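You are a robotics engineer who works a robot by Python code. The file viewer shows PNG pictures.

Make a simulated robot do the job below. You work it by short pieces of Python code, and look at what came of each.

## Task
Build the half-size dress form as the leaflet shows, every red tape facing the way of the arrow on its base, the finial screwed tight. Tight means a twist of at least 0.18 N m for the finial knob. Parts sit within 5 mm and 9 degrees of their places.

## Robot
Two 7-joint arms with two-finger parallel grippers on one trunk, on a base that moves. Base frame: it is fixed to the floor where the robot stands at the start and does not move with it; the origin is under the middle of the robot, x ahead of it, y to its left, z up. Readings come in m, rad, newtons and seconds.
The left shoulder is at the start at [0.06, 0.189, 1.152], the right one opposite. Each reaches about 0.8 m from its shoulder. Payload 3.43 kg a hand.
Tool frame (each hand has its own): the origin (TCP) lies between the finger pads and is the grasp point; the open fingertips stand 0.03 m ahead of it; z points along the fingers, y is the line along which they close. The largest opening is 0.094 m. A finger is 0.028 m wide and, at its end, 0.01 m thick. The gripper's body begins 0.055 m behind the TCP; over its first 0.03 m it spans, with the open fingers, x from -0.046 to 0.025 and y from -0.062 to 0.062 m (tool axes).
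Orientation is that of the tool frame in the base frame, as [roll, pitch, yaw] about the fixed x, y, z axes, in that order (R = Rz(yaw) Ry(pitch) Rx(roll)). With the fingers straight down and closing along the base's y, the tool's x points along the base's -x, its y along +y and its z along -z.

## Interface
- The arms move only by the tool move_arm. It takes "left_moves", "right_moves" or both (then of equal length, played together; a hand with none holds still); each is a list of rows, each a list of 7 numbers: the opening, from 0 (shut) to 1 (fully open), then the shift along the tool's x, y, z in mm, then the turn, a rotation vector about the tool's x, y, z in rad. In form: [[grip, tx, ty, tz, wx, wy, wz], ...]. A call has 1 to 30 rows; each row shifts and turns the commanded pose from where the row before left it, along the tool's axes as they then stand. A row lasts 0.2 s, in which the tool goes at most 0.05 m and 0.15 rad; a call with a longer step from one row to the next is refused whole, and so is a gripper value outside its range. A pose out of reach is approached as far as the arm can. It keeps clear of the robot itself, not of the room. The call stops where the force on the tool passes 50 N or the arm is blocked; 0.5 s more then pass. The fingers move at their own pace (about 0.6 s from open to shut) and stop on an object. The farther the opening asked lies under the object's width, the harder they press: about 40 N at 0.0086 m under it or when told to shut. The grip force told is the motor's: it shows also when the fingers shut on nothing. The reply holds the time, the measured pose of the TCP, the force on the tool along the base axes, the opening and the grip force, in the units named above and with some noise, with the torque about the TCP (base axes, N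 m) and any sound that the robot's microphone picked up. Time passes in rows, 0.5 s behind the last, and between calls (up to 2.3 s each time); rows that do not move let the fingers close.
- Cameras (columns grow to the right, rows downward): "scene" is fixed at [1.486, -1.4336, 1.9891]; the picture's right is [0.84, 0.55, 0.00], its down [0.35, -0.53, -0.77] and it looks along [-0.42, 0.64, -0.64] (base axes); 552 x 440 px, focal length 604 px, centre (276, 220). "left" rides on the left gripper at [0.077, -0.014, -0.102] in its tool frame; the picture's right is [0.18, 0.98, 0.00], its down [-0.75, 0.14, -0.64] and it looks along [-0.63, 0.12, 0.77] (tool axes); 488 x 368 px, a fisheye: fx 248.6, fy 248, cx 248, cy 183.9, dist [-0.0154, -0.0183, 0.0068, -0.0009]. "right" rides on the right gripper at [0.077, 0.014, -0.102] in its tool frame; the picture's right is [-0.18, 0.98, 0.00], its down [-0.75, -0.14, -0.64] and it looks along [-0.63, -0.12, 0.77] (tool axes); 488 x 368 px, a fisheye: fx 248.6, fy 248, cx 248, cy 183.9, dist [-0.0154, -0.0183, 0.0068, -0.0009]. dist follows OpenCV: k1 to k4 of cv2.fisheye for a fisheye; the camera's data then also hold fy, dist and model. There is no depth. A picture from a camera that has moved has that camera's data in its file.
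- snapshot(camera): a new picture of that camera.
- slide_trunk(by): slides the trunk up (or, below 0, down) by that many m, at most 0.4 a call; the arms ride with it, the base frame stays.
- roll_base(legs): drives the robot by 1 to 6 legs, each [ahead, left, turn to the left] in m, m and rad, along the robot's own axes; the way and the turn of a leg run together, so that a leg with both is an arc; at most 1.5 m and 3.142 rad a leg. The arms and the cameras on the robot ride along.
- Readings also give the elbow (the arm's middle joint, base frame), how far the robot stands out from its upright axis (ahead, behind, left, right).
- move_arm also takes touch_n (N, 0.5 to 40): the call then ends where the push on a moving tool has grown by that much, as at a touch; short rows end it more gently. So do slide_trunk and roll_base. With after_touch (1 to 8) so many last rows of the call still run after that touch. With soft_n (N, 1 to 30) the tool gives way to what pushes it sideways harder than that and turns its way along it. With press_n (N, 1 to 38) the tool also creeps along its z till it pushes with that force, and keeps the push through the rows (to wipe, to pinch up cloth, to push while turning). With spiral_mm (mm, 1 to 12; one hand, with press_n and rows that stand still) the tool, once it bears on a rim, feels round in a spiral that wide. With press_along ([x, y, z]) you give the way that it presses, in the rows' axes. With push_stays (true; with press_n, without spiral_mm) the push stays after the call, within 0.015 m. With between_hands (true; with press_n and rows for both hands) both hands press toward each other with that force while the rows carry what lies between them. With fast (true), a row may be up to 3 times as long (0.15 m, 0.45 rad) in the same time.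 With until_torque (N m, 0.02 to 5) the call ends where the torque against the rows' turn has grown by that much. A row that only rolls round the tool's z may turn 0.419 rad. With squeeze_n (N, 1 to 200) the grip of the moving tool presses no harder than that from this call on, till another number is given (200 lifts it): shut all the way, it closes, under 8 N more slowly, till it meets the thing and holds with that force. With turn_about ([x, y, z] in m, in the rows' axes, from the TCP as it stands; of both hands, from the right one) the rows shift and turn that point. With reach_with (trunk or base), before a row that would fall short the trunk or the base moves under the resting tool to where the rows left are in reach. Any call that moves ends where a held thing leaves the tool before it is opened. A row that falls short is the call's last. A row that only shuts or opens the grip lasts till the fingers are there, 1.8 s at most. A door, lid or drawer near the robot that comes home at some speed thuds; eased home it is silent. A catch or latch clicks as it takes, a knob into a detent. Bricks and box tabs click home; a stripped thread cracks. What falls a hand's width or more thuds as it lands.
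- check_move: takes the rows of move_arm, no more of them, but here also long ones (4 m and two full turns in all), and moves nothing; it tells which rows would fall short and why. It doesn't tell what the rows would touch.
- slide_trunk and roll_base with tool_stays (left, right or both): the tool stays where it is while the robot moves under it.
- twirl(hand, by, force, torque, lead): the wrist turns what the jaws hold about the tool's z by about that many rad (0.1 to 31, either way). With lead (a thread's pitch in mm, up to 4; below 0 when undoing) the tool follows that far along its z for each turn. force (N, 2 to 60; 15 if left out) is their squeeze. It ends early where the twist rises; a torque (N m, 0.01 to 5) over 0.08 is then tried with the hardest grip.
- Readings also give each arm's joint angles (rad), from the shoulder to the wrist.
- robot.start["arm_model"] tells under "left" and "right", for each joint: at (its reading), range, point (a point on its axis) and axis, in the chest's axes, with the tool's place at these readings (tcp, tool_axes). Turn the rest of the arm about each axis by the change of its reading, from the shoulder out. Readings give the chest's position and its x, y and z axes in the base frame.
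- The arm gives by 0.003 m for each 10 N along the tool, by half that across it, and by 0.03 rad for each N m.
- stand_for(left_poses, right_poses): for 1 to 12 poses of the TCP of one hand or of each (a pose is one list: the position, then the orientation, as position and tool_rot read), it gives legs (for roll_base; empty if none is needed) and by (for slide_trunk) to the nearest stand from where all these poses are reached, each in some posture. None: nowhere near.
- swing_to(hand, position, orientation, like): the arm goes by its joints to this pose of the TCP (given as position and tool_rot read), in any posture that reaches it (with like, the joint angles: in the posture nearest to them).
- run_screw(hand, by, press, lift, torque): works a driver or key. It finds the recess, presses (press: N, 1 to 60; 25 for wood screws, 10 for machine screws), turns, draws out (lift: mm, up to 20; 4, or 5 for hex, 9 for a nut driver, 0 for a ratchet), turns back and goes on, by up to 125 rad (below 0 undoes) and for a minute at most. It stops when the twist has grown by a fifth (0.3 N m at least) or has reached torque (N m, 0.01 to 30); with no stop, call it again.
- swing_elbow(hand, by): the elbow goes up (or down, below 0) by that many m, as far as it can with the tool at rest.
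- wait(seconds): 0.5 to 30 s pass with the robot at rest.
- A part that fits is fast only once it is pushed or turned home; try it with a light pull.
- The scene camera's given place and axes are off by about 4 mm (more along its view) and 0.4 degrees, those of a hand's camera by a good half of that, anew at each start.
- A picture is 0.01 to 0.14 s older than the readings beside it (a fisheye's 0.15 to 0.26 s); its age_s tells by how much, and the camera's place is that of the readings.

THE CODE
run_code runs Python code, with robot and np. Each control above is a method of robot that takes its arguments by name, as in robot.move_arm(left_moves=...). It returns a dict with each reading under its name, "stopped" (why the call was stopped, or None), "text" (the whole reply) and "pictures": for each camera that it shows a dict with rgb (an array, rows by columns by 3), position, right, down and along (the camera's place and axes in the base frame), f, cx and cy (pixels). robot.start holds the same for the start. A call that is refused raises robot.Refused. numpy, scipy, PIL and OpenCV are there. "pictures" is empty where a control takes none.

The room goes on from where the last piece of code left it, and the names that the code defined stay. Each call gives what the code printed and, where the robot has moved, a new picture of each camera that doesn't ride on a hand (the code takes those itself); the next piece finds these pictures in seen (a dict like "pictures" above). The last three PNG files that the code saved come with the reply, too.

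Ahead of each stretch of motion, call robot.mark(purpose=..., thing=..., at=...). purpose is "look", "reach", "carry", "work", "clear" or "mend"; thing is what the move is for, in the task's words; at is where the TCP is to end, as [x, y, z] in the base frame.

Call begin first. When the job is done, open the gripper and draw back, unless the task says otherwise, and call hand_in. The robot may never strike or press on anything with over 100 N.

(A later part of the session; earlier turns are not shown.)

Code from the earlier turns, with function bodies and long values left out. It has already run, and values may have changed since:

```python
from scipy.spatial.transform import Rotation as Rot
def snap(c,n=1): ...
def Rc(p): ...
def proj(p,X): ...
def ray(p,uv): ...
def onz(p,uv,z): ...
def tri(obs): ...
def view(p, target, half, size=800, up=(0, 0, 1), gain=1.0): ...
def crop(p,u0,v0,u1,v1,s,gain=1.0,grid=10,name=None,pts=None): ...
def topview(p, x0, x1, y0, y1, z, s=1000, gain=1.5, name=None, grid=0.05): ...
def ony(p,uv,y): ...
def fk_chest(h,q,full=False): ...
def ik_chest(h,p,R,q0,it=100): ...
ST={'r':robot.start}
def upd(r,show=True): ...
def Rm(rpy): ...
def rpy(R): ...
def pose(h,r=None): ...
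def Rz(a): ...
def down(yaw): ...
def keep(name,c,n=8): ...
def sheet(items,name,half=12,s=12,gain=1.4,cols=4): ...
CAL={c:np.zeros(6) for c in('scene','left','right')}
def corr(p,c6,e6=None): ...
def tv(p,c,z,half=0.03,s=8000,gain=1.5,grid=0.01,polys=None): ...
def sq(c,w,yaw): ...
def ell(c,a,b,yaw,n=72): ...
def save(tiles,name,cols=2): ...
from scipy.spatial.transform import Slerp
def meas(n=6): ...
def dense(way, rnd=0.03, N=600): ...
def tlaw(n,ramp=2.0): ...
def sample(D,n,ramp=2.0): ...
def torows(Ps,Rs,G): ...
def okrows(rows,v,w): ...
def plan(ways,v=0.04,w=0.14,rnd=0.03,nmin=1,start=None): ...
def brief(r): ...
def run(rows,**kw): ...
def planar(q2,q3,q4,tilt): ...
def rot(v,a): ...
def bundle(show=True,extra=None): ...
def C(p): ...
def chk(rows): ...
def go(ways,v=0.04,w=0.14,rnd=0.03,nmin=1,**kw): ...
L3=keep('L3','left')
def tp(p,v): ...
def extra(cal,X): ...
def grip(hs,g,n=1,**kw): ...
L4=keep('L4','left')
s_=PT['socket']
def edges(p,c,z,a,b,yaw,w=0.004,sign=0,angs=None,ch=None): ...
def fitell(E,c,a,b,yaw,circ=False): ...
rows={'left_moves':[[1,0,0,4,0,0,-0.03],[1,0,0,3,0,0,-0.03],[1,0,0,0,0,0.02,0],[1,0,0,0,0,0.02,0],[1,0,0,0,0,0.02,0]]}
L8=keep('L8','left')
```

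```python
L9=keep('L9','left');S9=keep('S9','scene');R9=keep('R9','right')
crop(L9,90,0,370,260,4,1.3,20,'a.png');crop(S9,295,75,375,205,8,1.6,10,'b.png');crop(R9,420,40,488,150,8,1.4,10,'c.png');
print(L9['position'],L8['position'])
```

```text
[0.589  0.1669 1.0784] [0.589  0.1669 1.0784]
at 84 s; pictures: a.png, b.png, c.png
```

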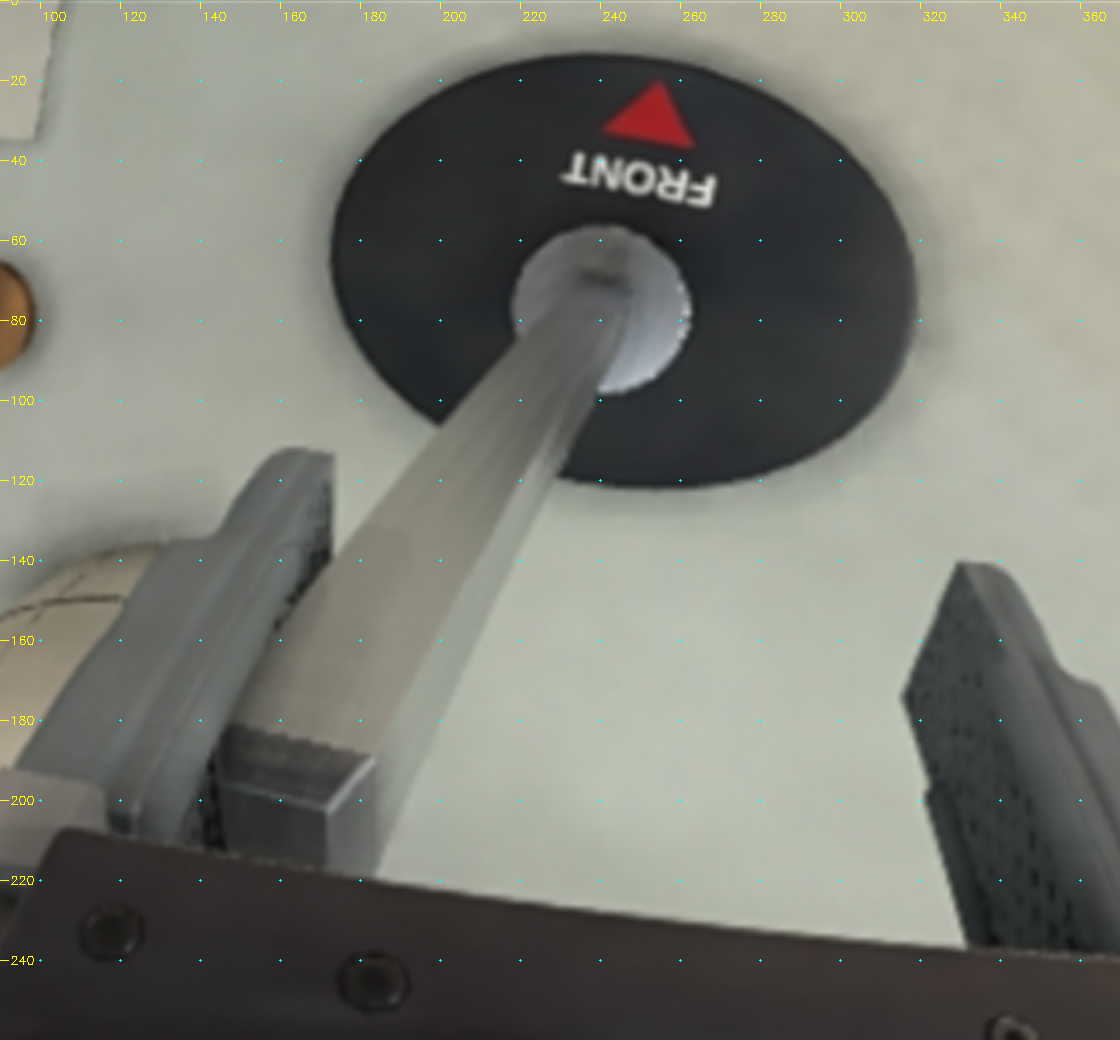

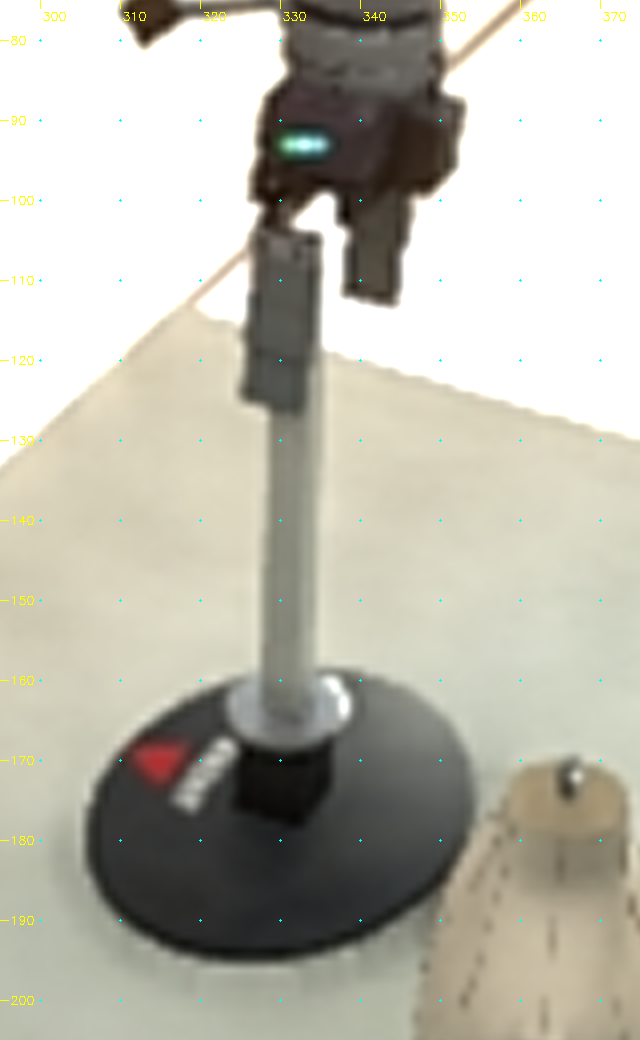

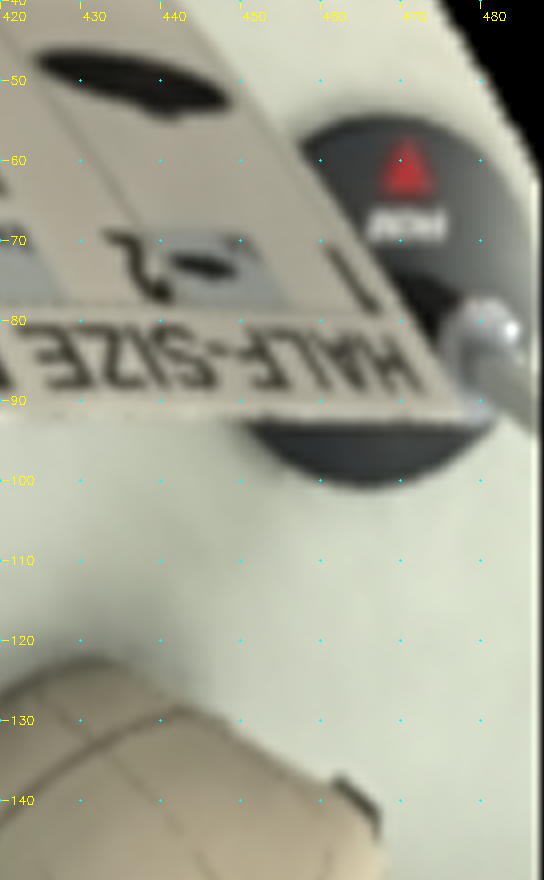

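```python
robot.mark(purpose='mend',thing='pole',at=[0.664,0.212,0.97])
p0,R0_=pose('left')
d=R0_.T@(Rz(3.6)@np.array([0,0.0365,0.005]))*1000
w=np.diff(tlaw(8))
r=run({'left_moves':[[1,*(d*k).tolist(),0,0,0] for k in w]})
def look_pole():
    L=keep('Lx','left');S=keep('Sx','scene')
    crop(L,90,0,370,260,3.5,1.3,20,'a.png');crop(S,295,75,375,205,7,1.6,10,'b.png');return L,S
L9,S9=look_pole()
```

```text
t 85.7 stopped None
left [0.6576 0.22   0.9762] [-178.9   -1.4 -174.2] F [2.1, -2.4, -1.2] T [-0.19, -0.44, -0.03] gap 0.0942 0.1 q [0.552, 0.574, 0.41, 2.075, 0.045, 0.11, -0.499]
right [ 0.5522 -0.5302  1.2046] [ 180.    -0.1 -179.9] F [0.8, -0.3, 0.3] T [0.02, 0.01, 0.0] gap 0.0939 0.1 q [1.009, -0.021, 0.089, 2.258, 0.0, 0.815, -1.009]
>> left joints allow a turn about the tool's z of: [2.618, -3.316]
base [0.3487, -0.12, 0.001] chest [0.3528, -0.1198, 1.2556]
at 86 s; pictures: scene, a.png, b.png
```

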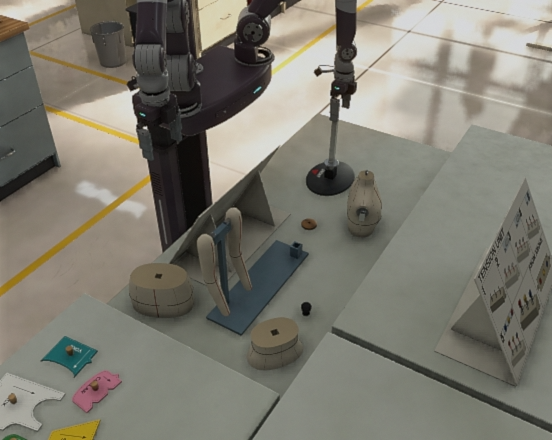

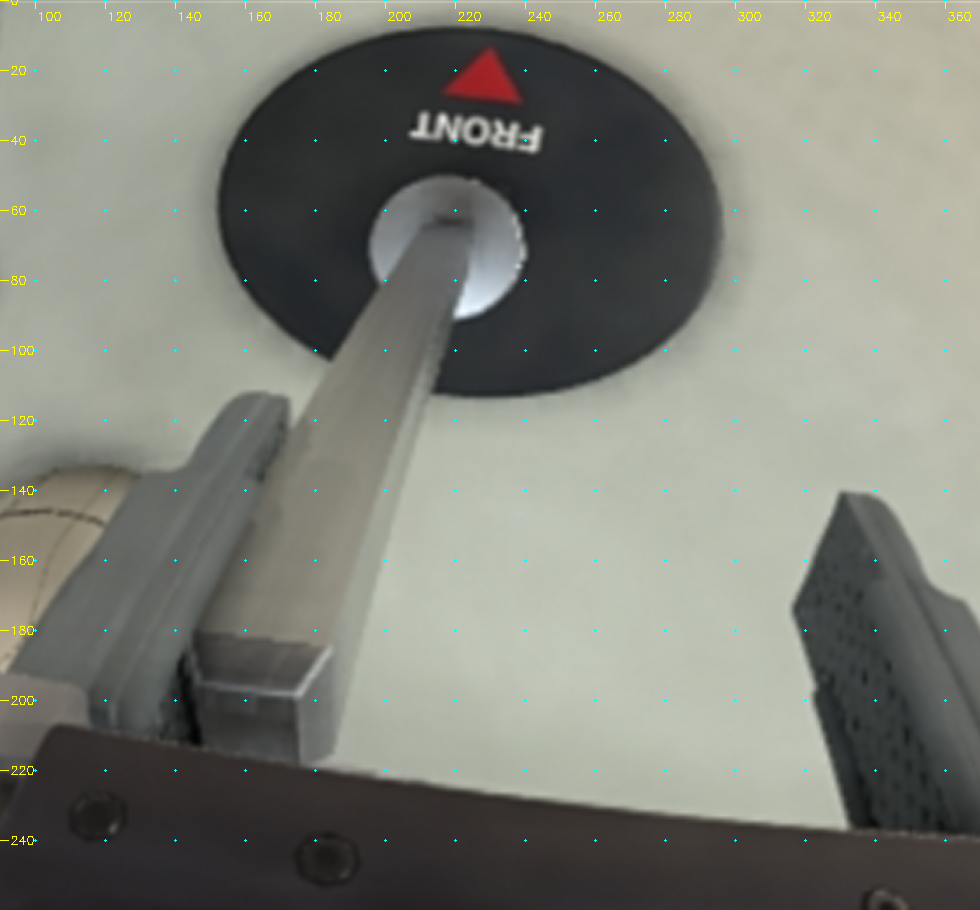

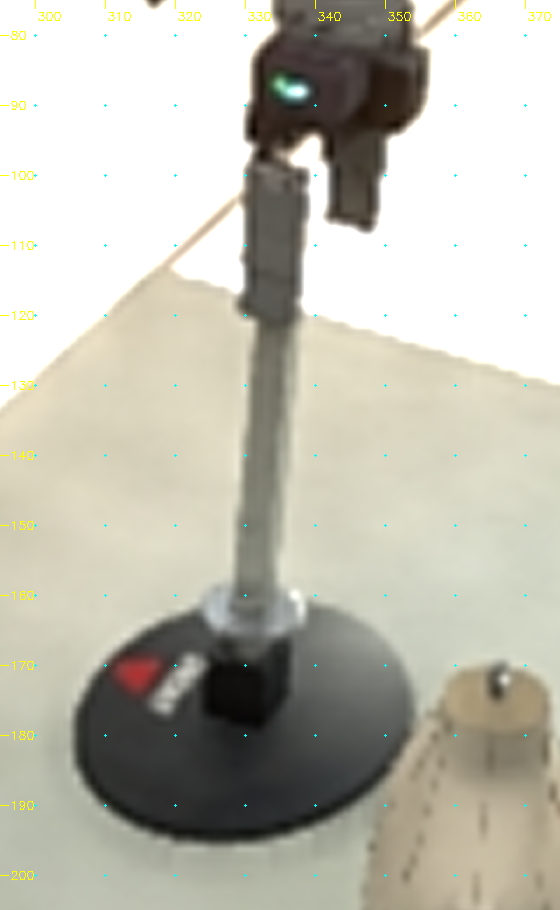

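```python
angs=[a for a in range(0,360,5) if not(a<15 or a>305)]
print('base',fitell(edges(L9,s_,0.713,.084,.109,4.4,0.008,1,angs),s_,.084,.109,4.4))
angs=[a for a in range(0,360,5) if not(a<25 or a>280)]
print('collar',fitell(edges(L9,s_,0.771,.027,.027,0,0.007,-1,angs),s_,.027,.027,0,True))
crop(L9,120,150,210,230,12,1.8,10,'a.png');
print(ST['r']['text'])
```

```text
base (array([0.6574, 0.1757, 0.0839, 0.1091, 6.4104]), np.float64(0.11419309229369809), 59)
collar (array([ 0.6587,  0.1762,  0.0274,  0.027 , -2.0878]), np.float64(0.17711889907242115), 52)
time: 85.7
left_position: [0.6576, 0.22, 0.9762]
left_tool_rot: [-3.123, -0.024, -3.041]
left_ft_force: [2.1, -2.4, -1.2]
left_ft_torque: [-0.19, -0.44, -0.03]
left_finger_gap: 0.0942
left_finger_force: 0.1
left_joint angles: [0.552, 0.574, 0.41, 2.075, 0.045, 0.11, -0.499]
left_elbow: [0.612, 0.1943, 1.4471]
right_position: [0.5522, -0.5302, 1.2046]
right_tool_rot: [3.141, -0.002, -3.14]
right_ft_force: [0.8, -0.3, 0.3]
right_ft_torque: [0.02, 0.01, 0.0]
right_finger_gap: 0.0939
right_finger_force: 0.1
right_joint angles: [1.009, -0.021, 0.089, 2.258, 0.0, 0.815, -1.009]
right_elbow: [0.4348, -0.3446, 1.5695]
left joints allow a turn about the tool's z of: [2.618, -3.316]
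trunk travel left (down, up): [-0.828, 0.162]
robot x, y, heading: [0.3487, -0.12, 0.001]
stands out: [0.363, 0.236, 0.403, 0.473]
chest position: [0.3528, -0.1198, 1.2556]
chest axes: [[1.0, 0.0013, -0.001], [-0.0013, 1.0, 0.0003], [0.001, -0.0003, 1.0]]
at 86 s; pictures: a.png
```

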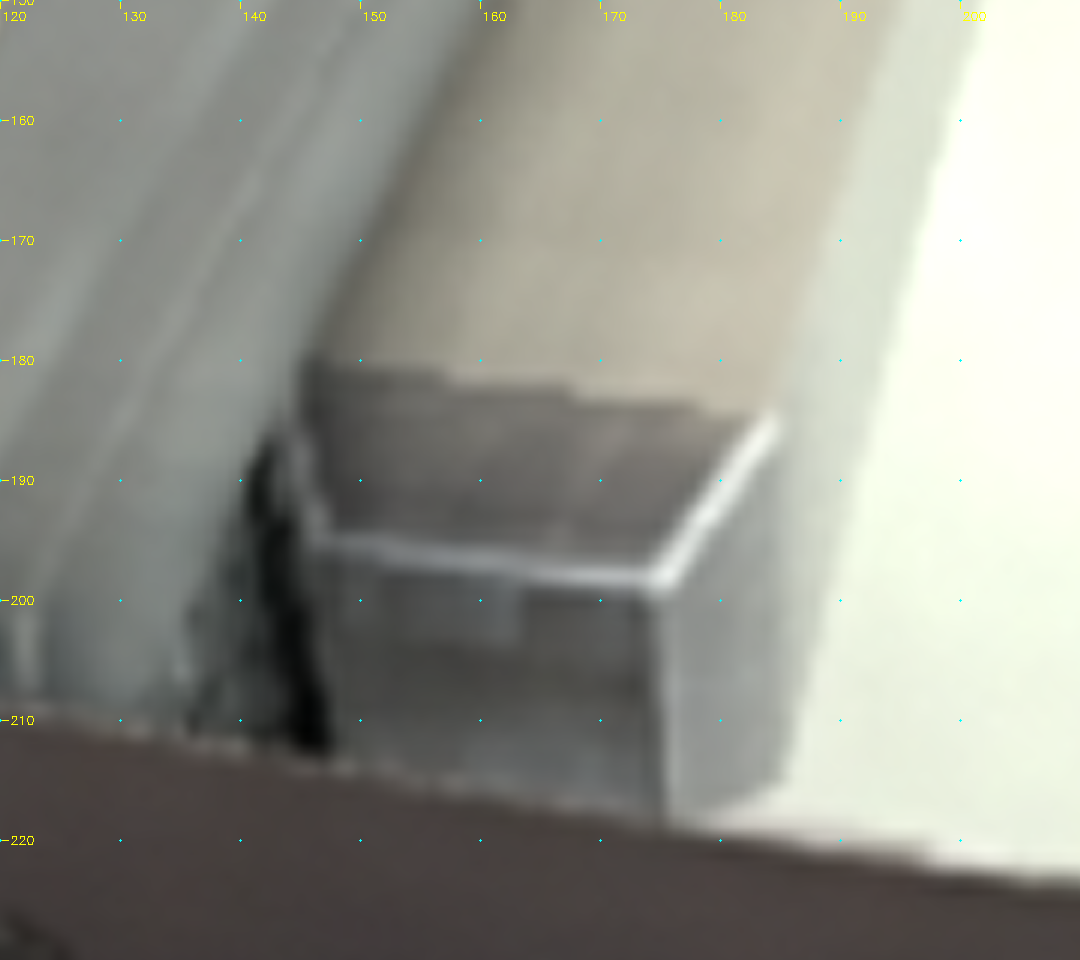

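```python
p0,R0_=pose('left');hk=np.array([0,-0.047,-0.027]);H=p0+R0_@hk
Ps=[p0];Rs=[R0_]
H1=H+[-0.004,-0.0065,-0.012]
for k in (0.35,0.7,1.0):
    Ps.append(H+(H1-H)*k-R0_@hk);Rs.append(R0_)
for i in range(1,7):
    R=R0_@Rot.from_rotvec([0,0.018*i,0]).as_matrix();Ps.append(H1-R@hk);Rs.append(R)
rows={'left_moves':torows(Ps,Rs,[1]*len(Ps))}
r=run(rows,until_torque=1.4)
L9,S9=look_pole()
```

```text
t 88.2 stopped stopped in row 8 (left hand): the torque grew by the amount asked; the commanded pose is now the measured one
left [0.6547 0.2182 0.9692] [-179.1   -1.2 -172.6] F [3.3, 0.6, 1.5] T [0.14, -0.78, 0.29] gap 0.0942 0.2 q [0.55, 0.59, 0.415, 2.082, 0.079, 0.077, -0.503]
right [ 0.5516 -0.5289  1.2051] [-180.    -0.1 -179.9] F [0.3, 0.6, -1.0] T [0.04, -0.04, -0.02] gap 0.0939 0.0 q [1.009, -0.021, 0.089, 2.258, 0.0, 0.817, -1.009]
>> left joints allow a turn about the tool's z of: [2.618, -3.316]
>> stopped in row 8 (left hand): the torque grew by the amount asked; the commanded pose is now the measured one
base [0.3486, -0.1199, 0.001] chest [0.3509, -0.1188, 1.2554]
at 88 s; pictures: scene, a.png, b.png
```

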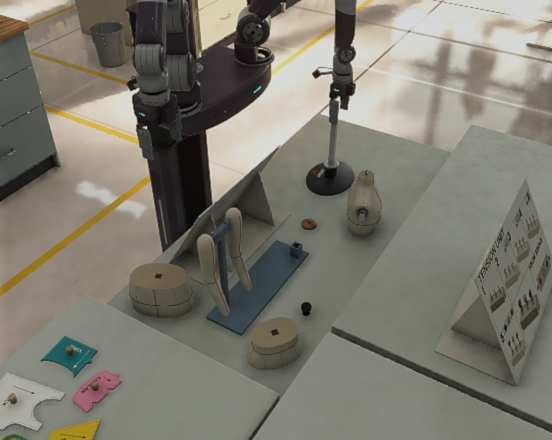

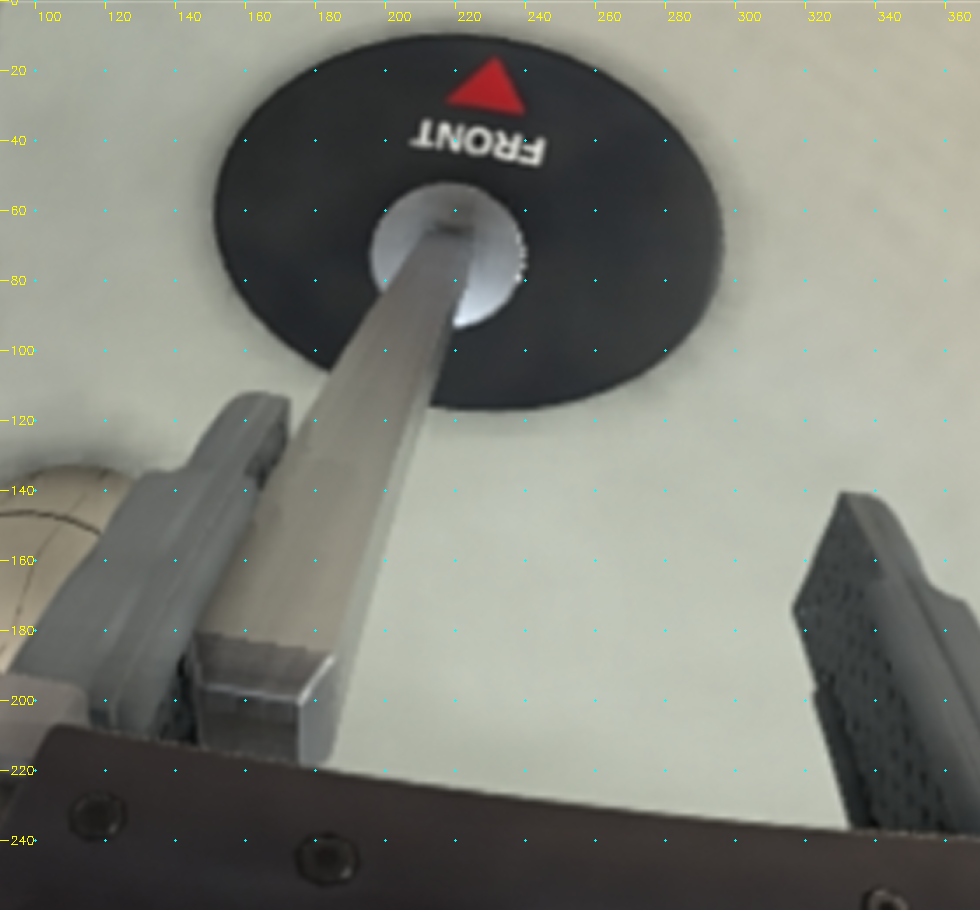

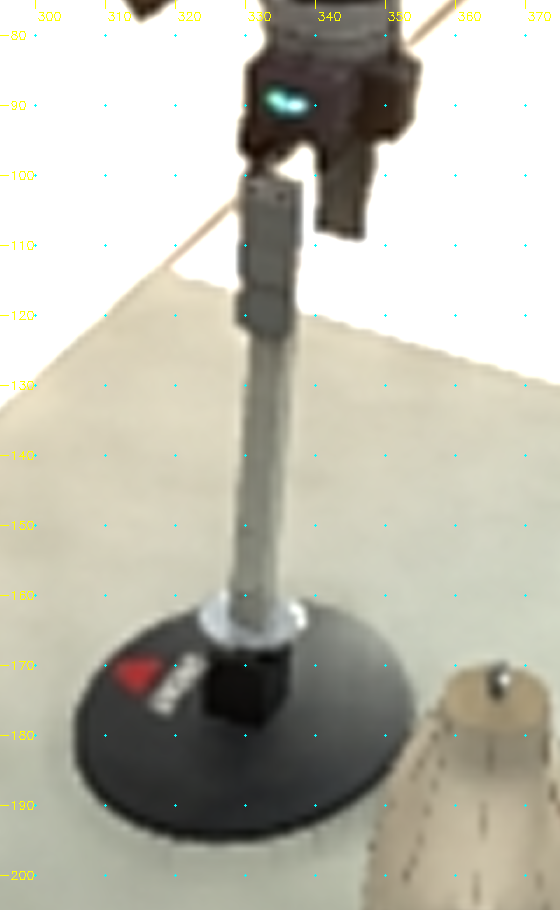

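```python
def tool_ray(p,uv):
    pp,R=pose(p['hand'],p['state']);c=corr(p,CAL[p['hand']]);return R.T@(c['position']-pp),R.T@ray(c,uv)
def on_tool(p,uv,ax,val):
    o,d=tool_ray(p,uv);return o+d*(val-o[ax])/d[ax]
crop(L9,120,150,210,230,12,1.8,10,'a.png');
crop(L3,215,110,275,160,16,1.3,10,'b.png');
crop(L9,300,125,380,240,9,2.0,10,'c.png');
for uv in [(184.5,185.5),(145.5,181),(174.5,199),(146.5,196)]:
    print(uv,on_tool(L9,uv,0,0.0095),on_tool(L9,uv,0,0.006))
for uv in [(238.5,194),(271,197.5),(267.5,211.5),(238.5,209)]:
    print(uv,on_tool(L4,uv,0,0.0095),on_tool(L4,uv,0,0.006))
```

```text
(184.5, 185.5) [ 0.0095 -0.0295 -0.0276] [ 0.006  -0.0303 -0.0237]
(145.5, 181) [ 0.0095 -0.0463 -0.0284] [ 0.006  -0.0479 -0.0246]
(174.5, 199) [ 0.0095 -0.0319 -0.0362] [ 0.006  -0.0327 -0.0327]
(146.5, 196) [ 0.0095 -0.0432 -0.0369] [ 0.006  -0.0446 -0.0335]
(238.5, 194) [ 0.0095 -0.007  -0.0265] [ 0.006  -0.0066 -0.0226]
(271, 197.5) [ 0.0095  0.0069 -0.0259] [ 0.006  0.008 -0.022]
(267.5, 211.5) [ 0.0095  0.0048 -0.0345] [ 0.006   0.0059 -0.031 ]
(238.5, 209) [ 0.0095 -0.0068 -0.0351] [ 0.006  -0.0063 -0.0317]
at 88 s; pictures: a.png, b.png, c.png
```

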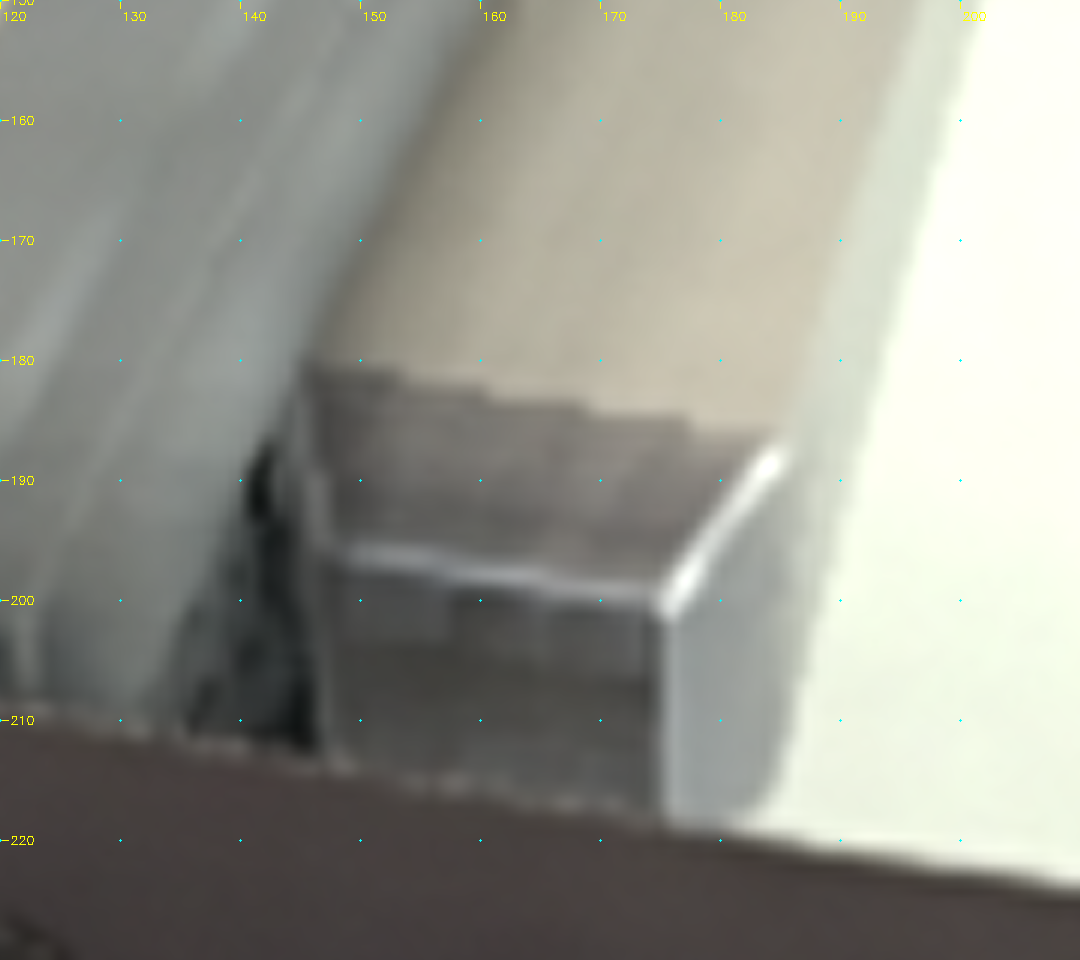

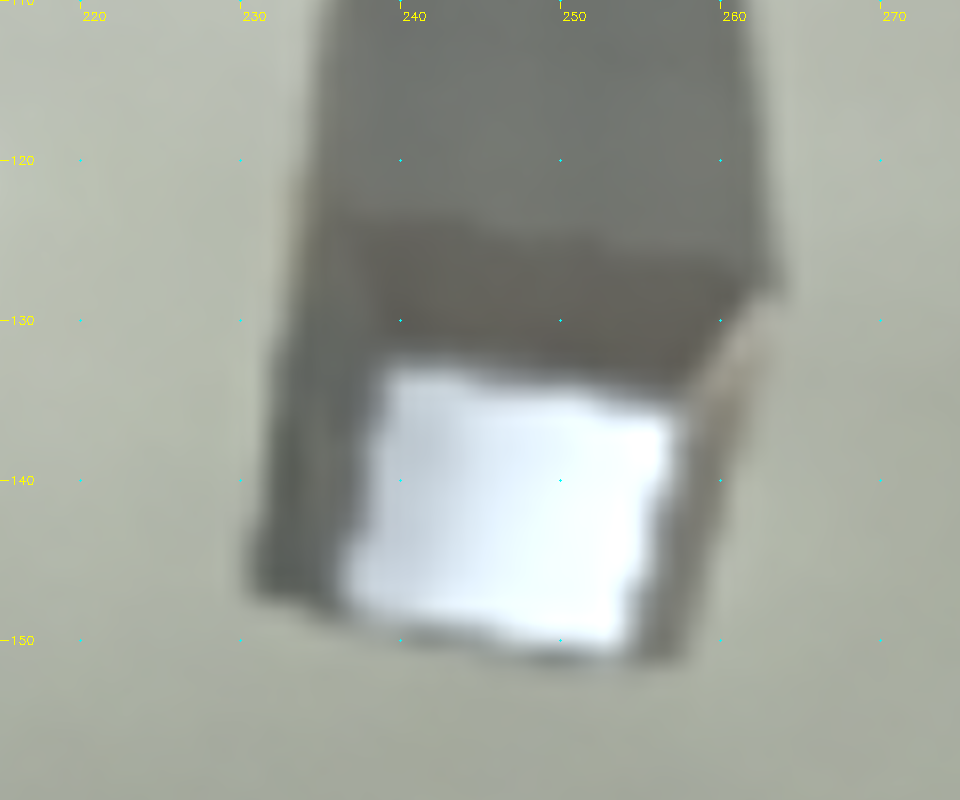

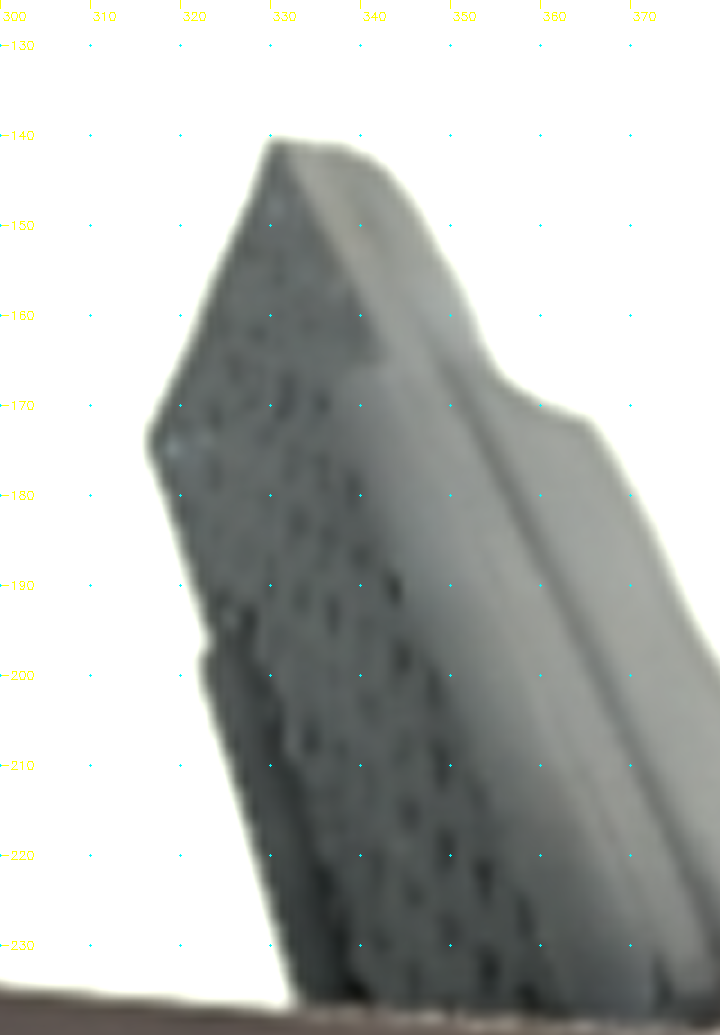

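```python
p0,R0_=pose('left');hk=np.array([0,-0.0475,-0.027]);H=p0+R0_@hk
Ps=[p0];Rs=[R0_];H1=H+[0,-0.003,-0.002]
for i in range(1,13):
    k=min(1,i/2)
    R=R0_@Rot.from_rotvec([0,-0.022*k,0]).as_matrix()@Rot.from_rotvec([0.04*i,0,0]).as_matrix();Ps.append(H+(H1-H)*k-R@hk);Rs.append(R)
rows={'left_moves':torows(Ps,Rs,[1]*len(Ps))}
if chk(rows):
    r=run(rows,until_torque=1.5)
    L9,S9=look_pole()
```

```text
rows 12 every row is in reach
t 91.2 stopped None
left [0.6565 0.1953 0.9498] [-151.4   -0.9 -172.9] F [-0.5, 0.8, 7.5] T [-0.05, 0.04, 0.0] gap 0.0942 0.0 q [0.757, 0.63, 0.67, 1.712, 0.747, 0.588, -1.351]
right [ 0.5514 -0.5294  1.2049] [ 180.     0.  -179.9] F [0.5, -0.4, -0.6] T [0.02, 0.02, -0.02] gap 0.0939 0.0 q [1.009, -0.019, 0.093, 2.26, 0.0, 0.808, -1.009]
>> left joints allow a turn about the tool's z of: [1.745, -4.363]
base [0.3487, -0.1199, 0.001] chest [0.3502, -0.1198, 1.2568]
at 91 s; pictures: scene, a.png, b.png
```

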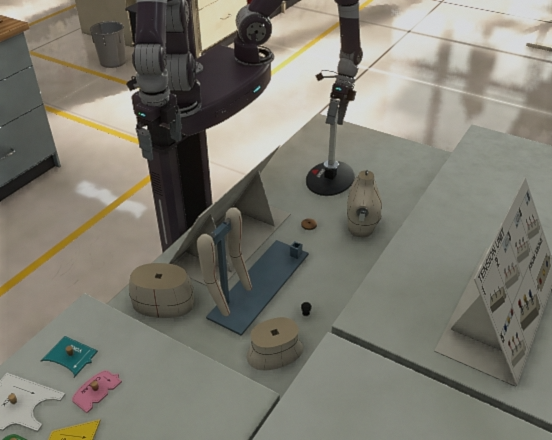

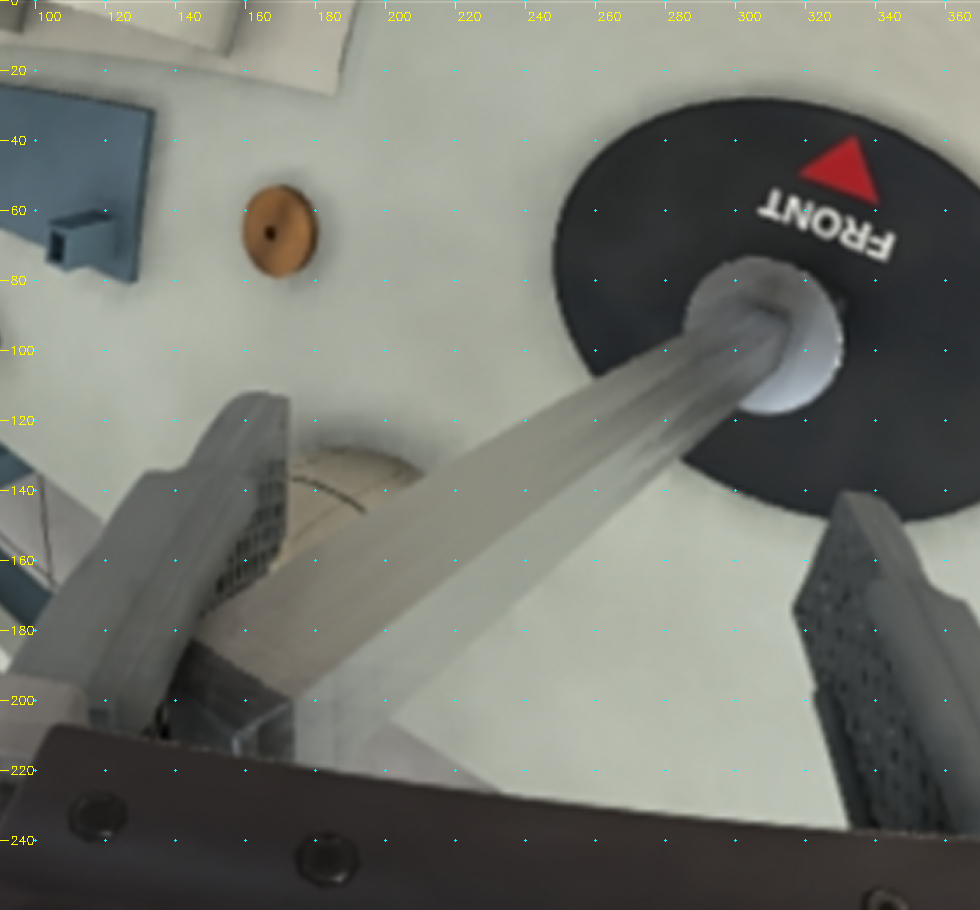

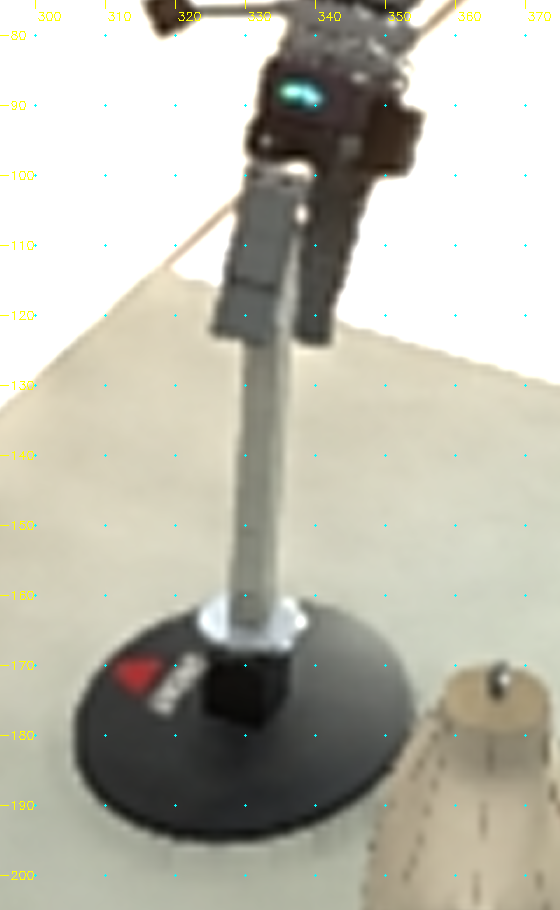

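```python
p0,R0_=pose('left');H=p0+R0_@hk
Ps=[p0];Rs=[R0_];H1=H+[0,-0.001,0.000]
for i in range(1,7):
    k=i/6
    R=R0_@Rot.from_rotvec([0.035*i,0,0]).as_matrix();Ps.append(H+(H1-H)*k-R@hk);Rs.append(R)
rows={'left_moves':torows(Ps,Rs,[1]*len(Ps))}
if chk(rows):
    r=run(rows,until_torque=1.5)
    L9,S9=look_pole()
```

```text
rows 6 every row is in reach
t 92.7 stopped None
left [0.6579 0.1838 0.9466] [-139.2   -1.  -173.1] F [1.2, -0.2, 7.7] T [-0.06, -0.05, -0.01] gap 0.0942 0.1 q [0.817, 0.754, 0.649, 1.607, 0.754, 0.803, -1.408]
right [ 0.5514 -0.529   1.205 ] [-180.     0.  -179.9] F [-0.1, -0.5, 0.0] T [-0.03, 0.01, 0.01] gap 0.0939 0.0 q [1.009, -0.019, 0.093, 2.26, 0.0, 0.808, -1.009]
>> left joints allow a turn about the tool's z of: [1.745, -4.363]
base [0.3487, -0.1199, 0.001] chest [0.3502, -0.1195, 1.2568]
at 93 s; pictures: scene, a.png, b.png
```

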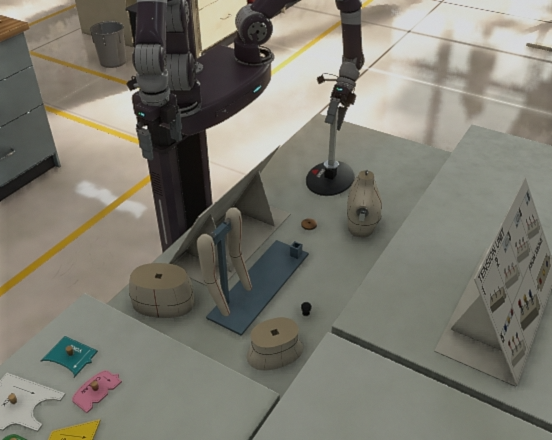

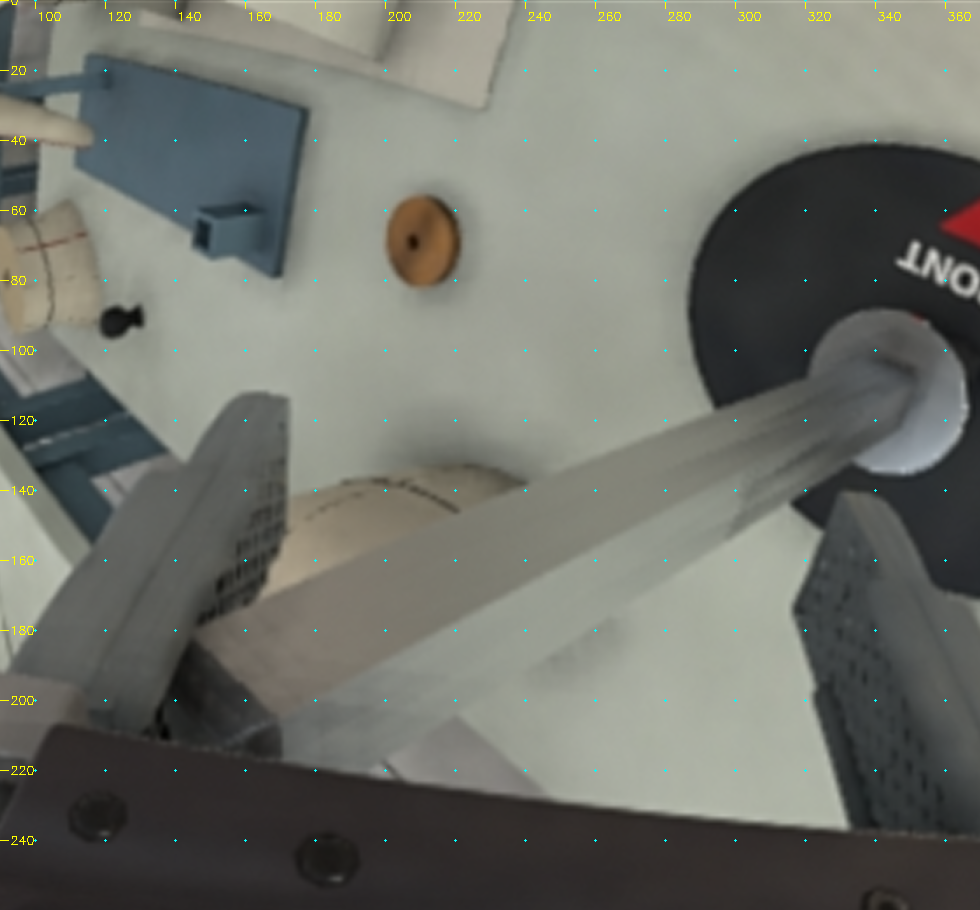

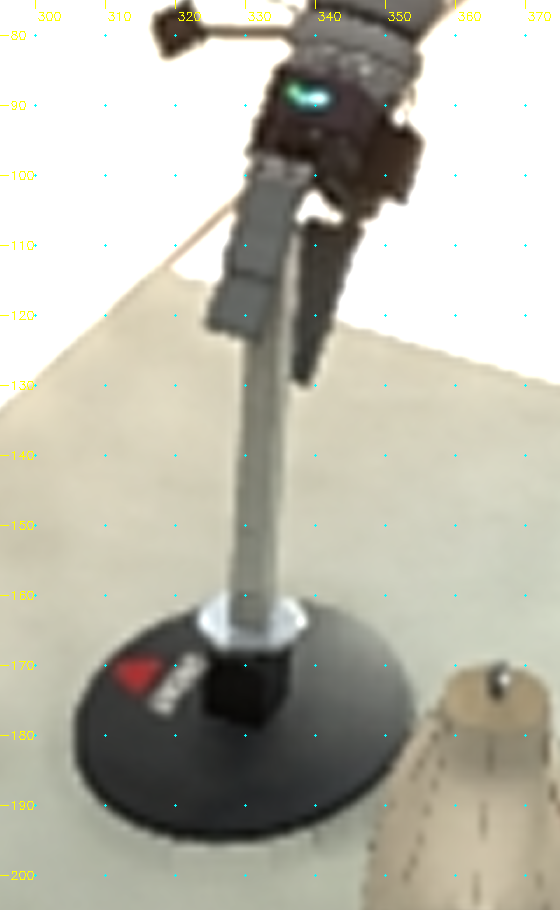

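```python
La=L9
p0,R0_=pose('left')
r=go({'left':[(p0+[0,-0.003,0.013],R0_,1)]},v=0.006)
L9,S9=look_pole()
save([crop(La,320,75,375,140,8,1.5,10),crop(L9,320,75,375,140,8,1.5,10)],'c.png')
```

```text
rows 4 every row is in reach
t 94.3 stopped None
left [0.6568 0.1806 0.956 ] [-139.6   -1.1 -173.1] F [-1.1, 0.8, 0.7] T [-0.02, -0.01, 0.0] gap 0.0942 0.0 q [0.806, 0.716, 0.651, 1.642, 0.757, 0.798, -1.398]
right [ 0.5519 -0.5287  1.2051] [-180.    -0.1 -179.9] F [-0.3, -0.1, -0.5] T [0.03, 0.0, 0.02] gap 0.0939 0.0 q [1.009, -0.019, 0.093, 2.26, 0.0, 0.808, -1.009]
>> left joints allow a turn about the tool's z of: [1.745, -4.363]
base [0.3487, -0.1199, 0.001] chest [0.3514, -0.119, 1.2575]
at 94 s; pictures: scene, a.png, b.png, c.png
```

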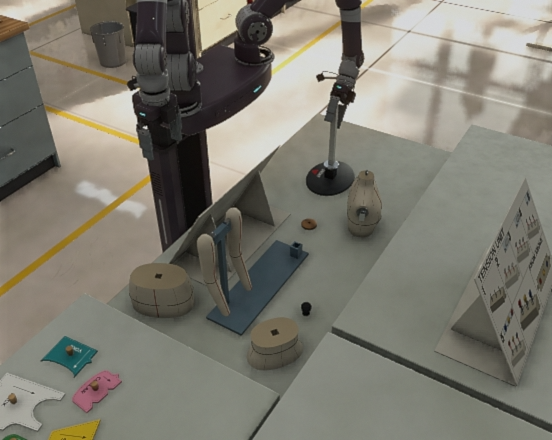

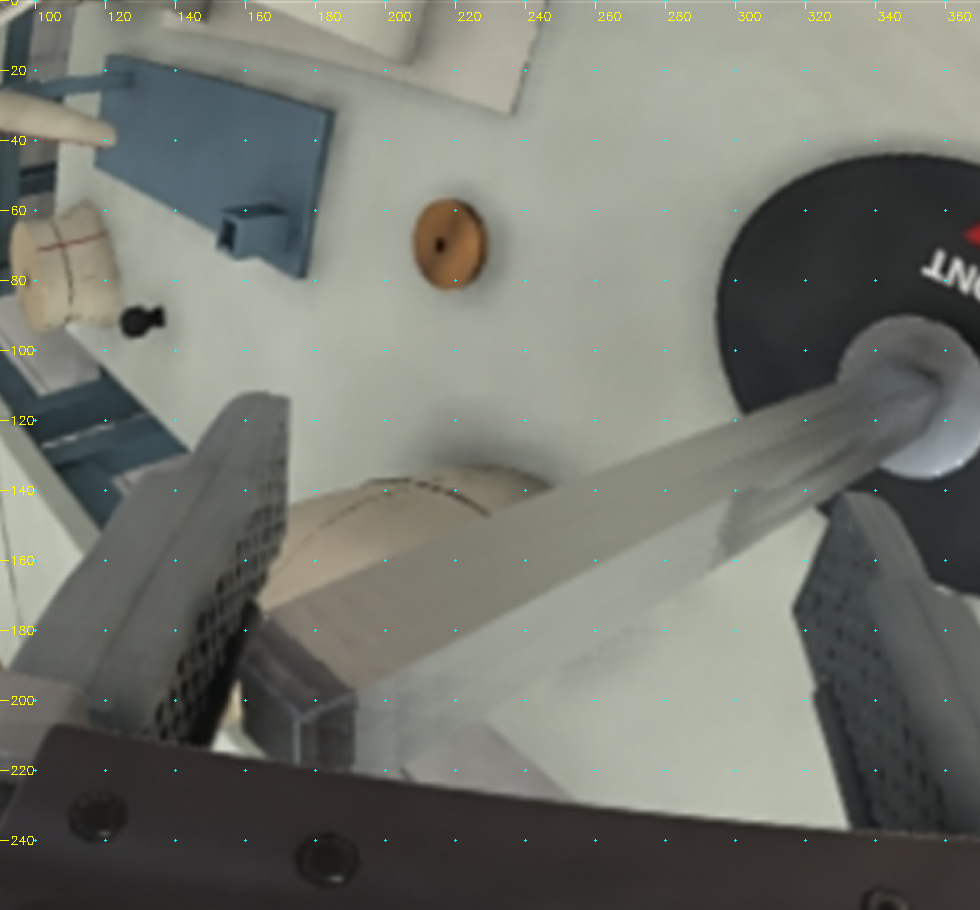

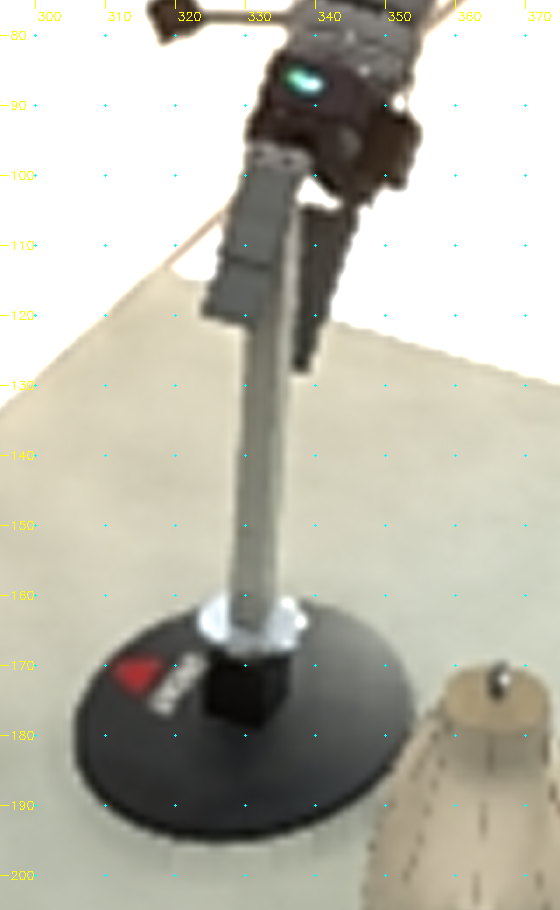

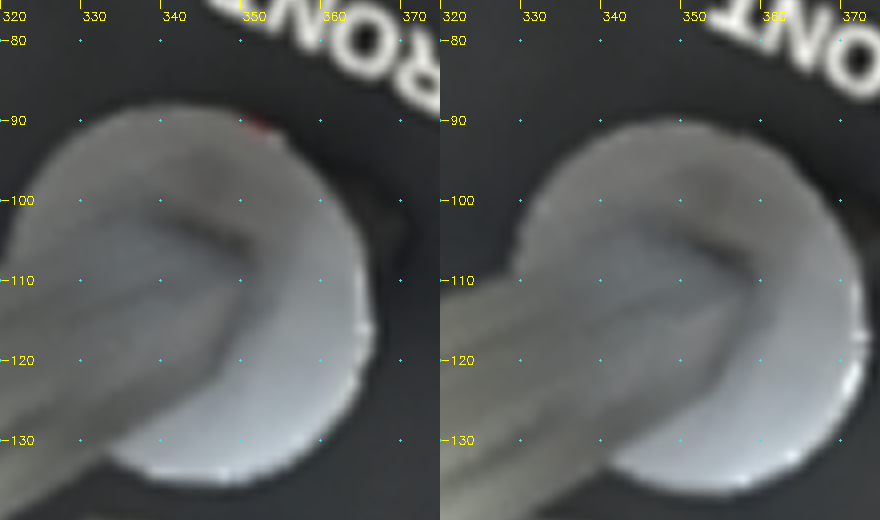

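```python
robot.mark(purpose='clear',thing='pole',at=[0.657,0.178,1.09])
p0,R0_=pose('left')
Rmid=Slerp([0,1],Rot.from_matrix([R0_,down(0)]))(0.25).as_matrix()
r=go({'left':[(p0+[0,0,0.045],Rmid,1),(np.array([0.657,0.178,1.10]),down(0),1)]},v=0.035,rnd=0.015)
L10=keep('L10','left');S10=keep('S10','scene')
crop(L10,150,0,350,160,6,1.4,10,'a.png');crop(S10,300,90,370,200,9,1.3,10,'b.png');
```

```text
rows 7 every row is in reach
t 96.2 stopped None
left [0.6588 0.1781 1.1007] [ 180.     0.  -179.9] F [0.2, -0.2, -0.3] T [0.0, -0.03, -0.01] gap 0.0942 0.1 q [0.414, 0.101, 0.421, 2.183, -0.002, 0.436, -0.41]
right [ 0.5517 -0.5293  1.2049] [-180.    -0.1 -179.9] F [0.6, -0.3, 0.8] T [-0.03, 0.01, 0.0] gap 0.0939 0.0 q [1.009, -0.019, 0.093, 2.26, 0.0, 0.808, -1.009]
>> left joints allow a turn about the tool's z of: [2.443, -3.316]
base [0.3487, -0.1199, 0.001] chest [0.3525, -0.1202, 1.258]
at 96 s; pictures: scene, a.png, b.png
```

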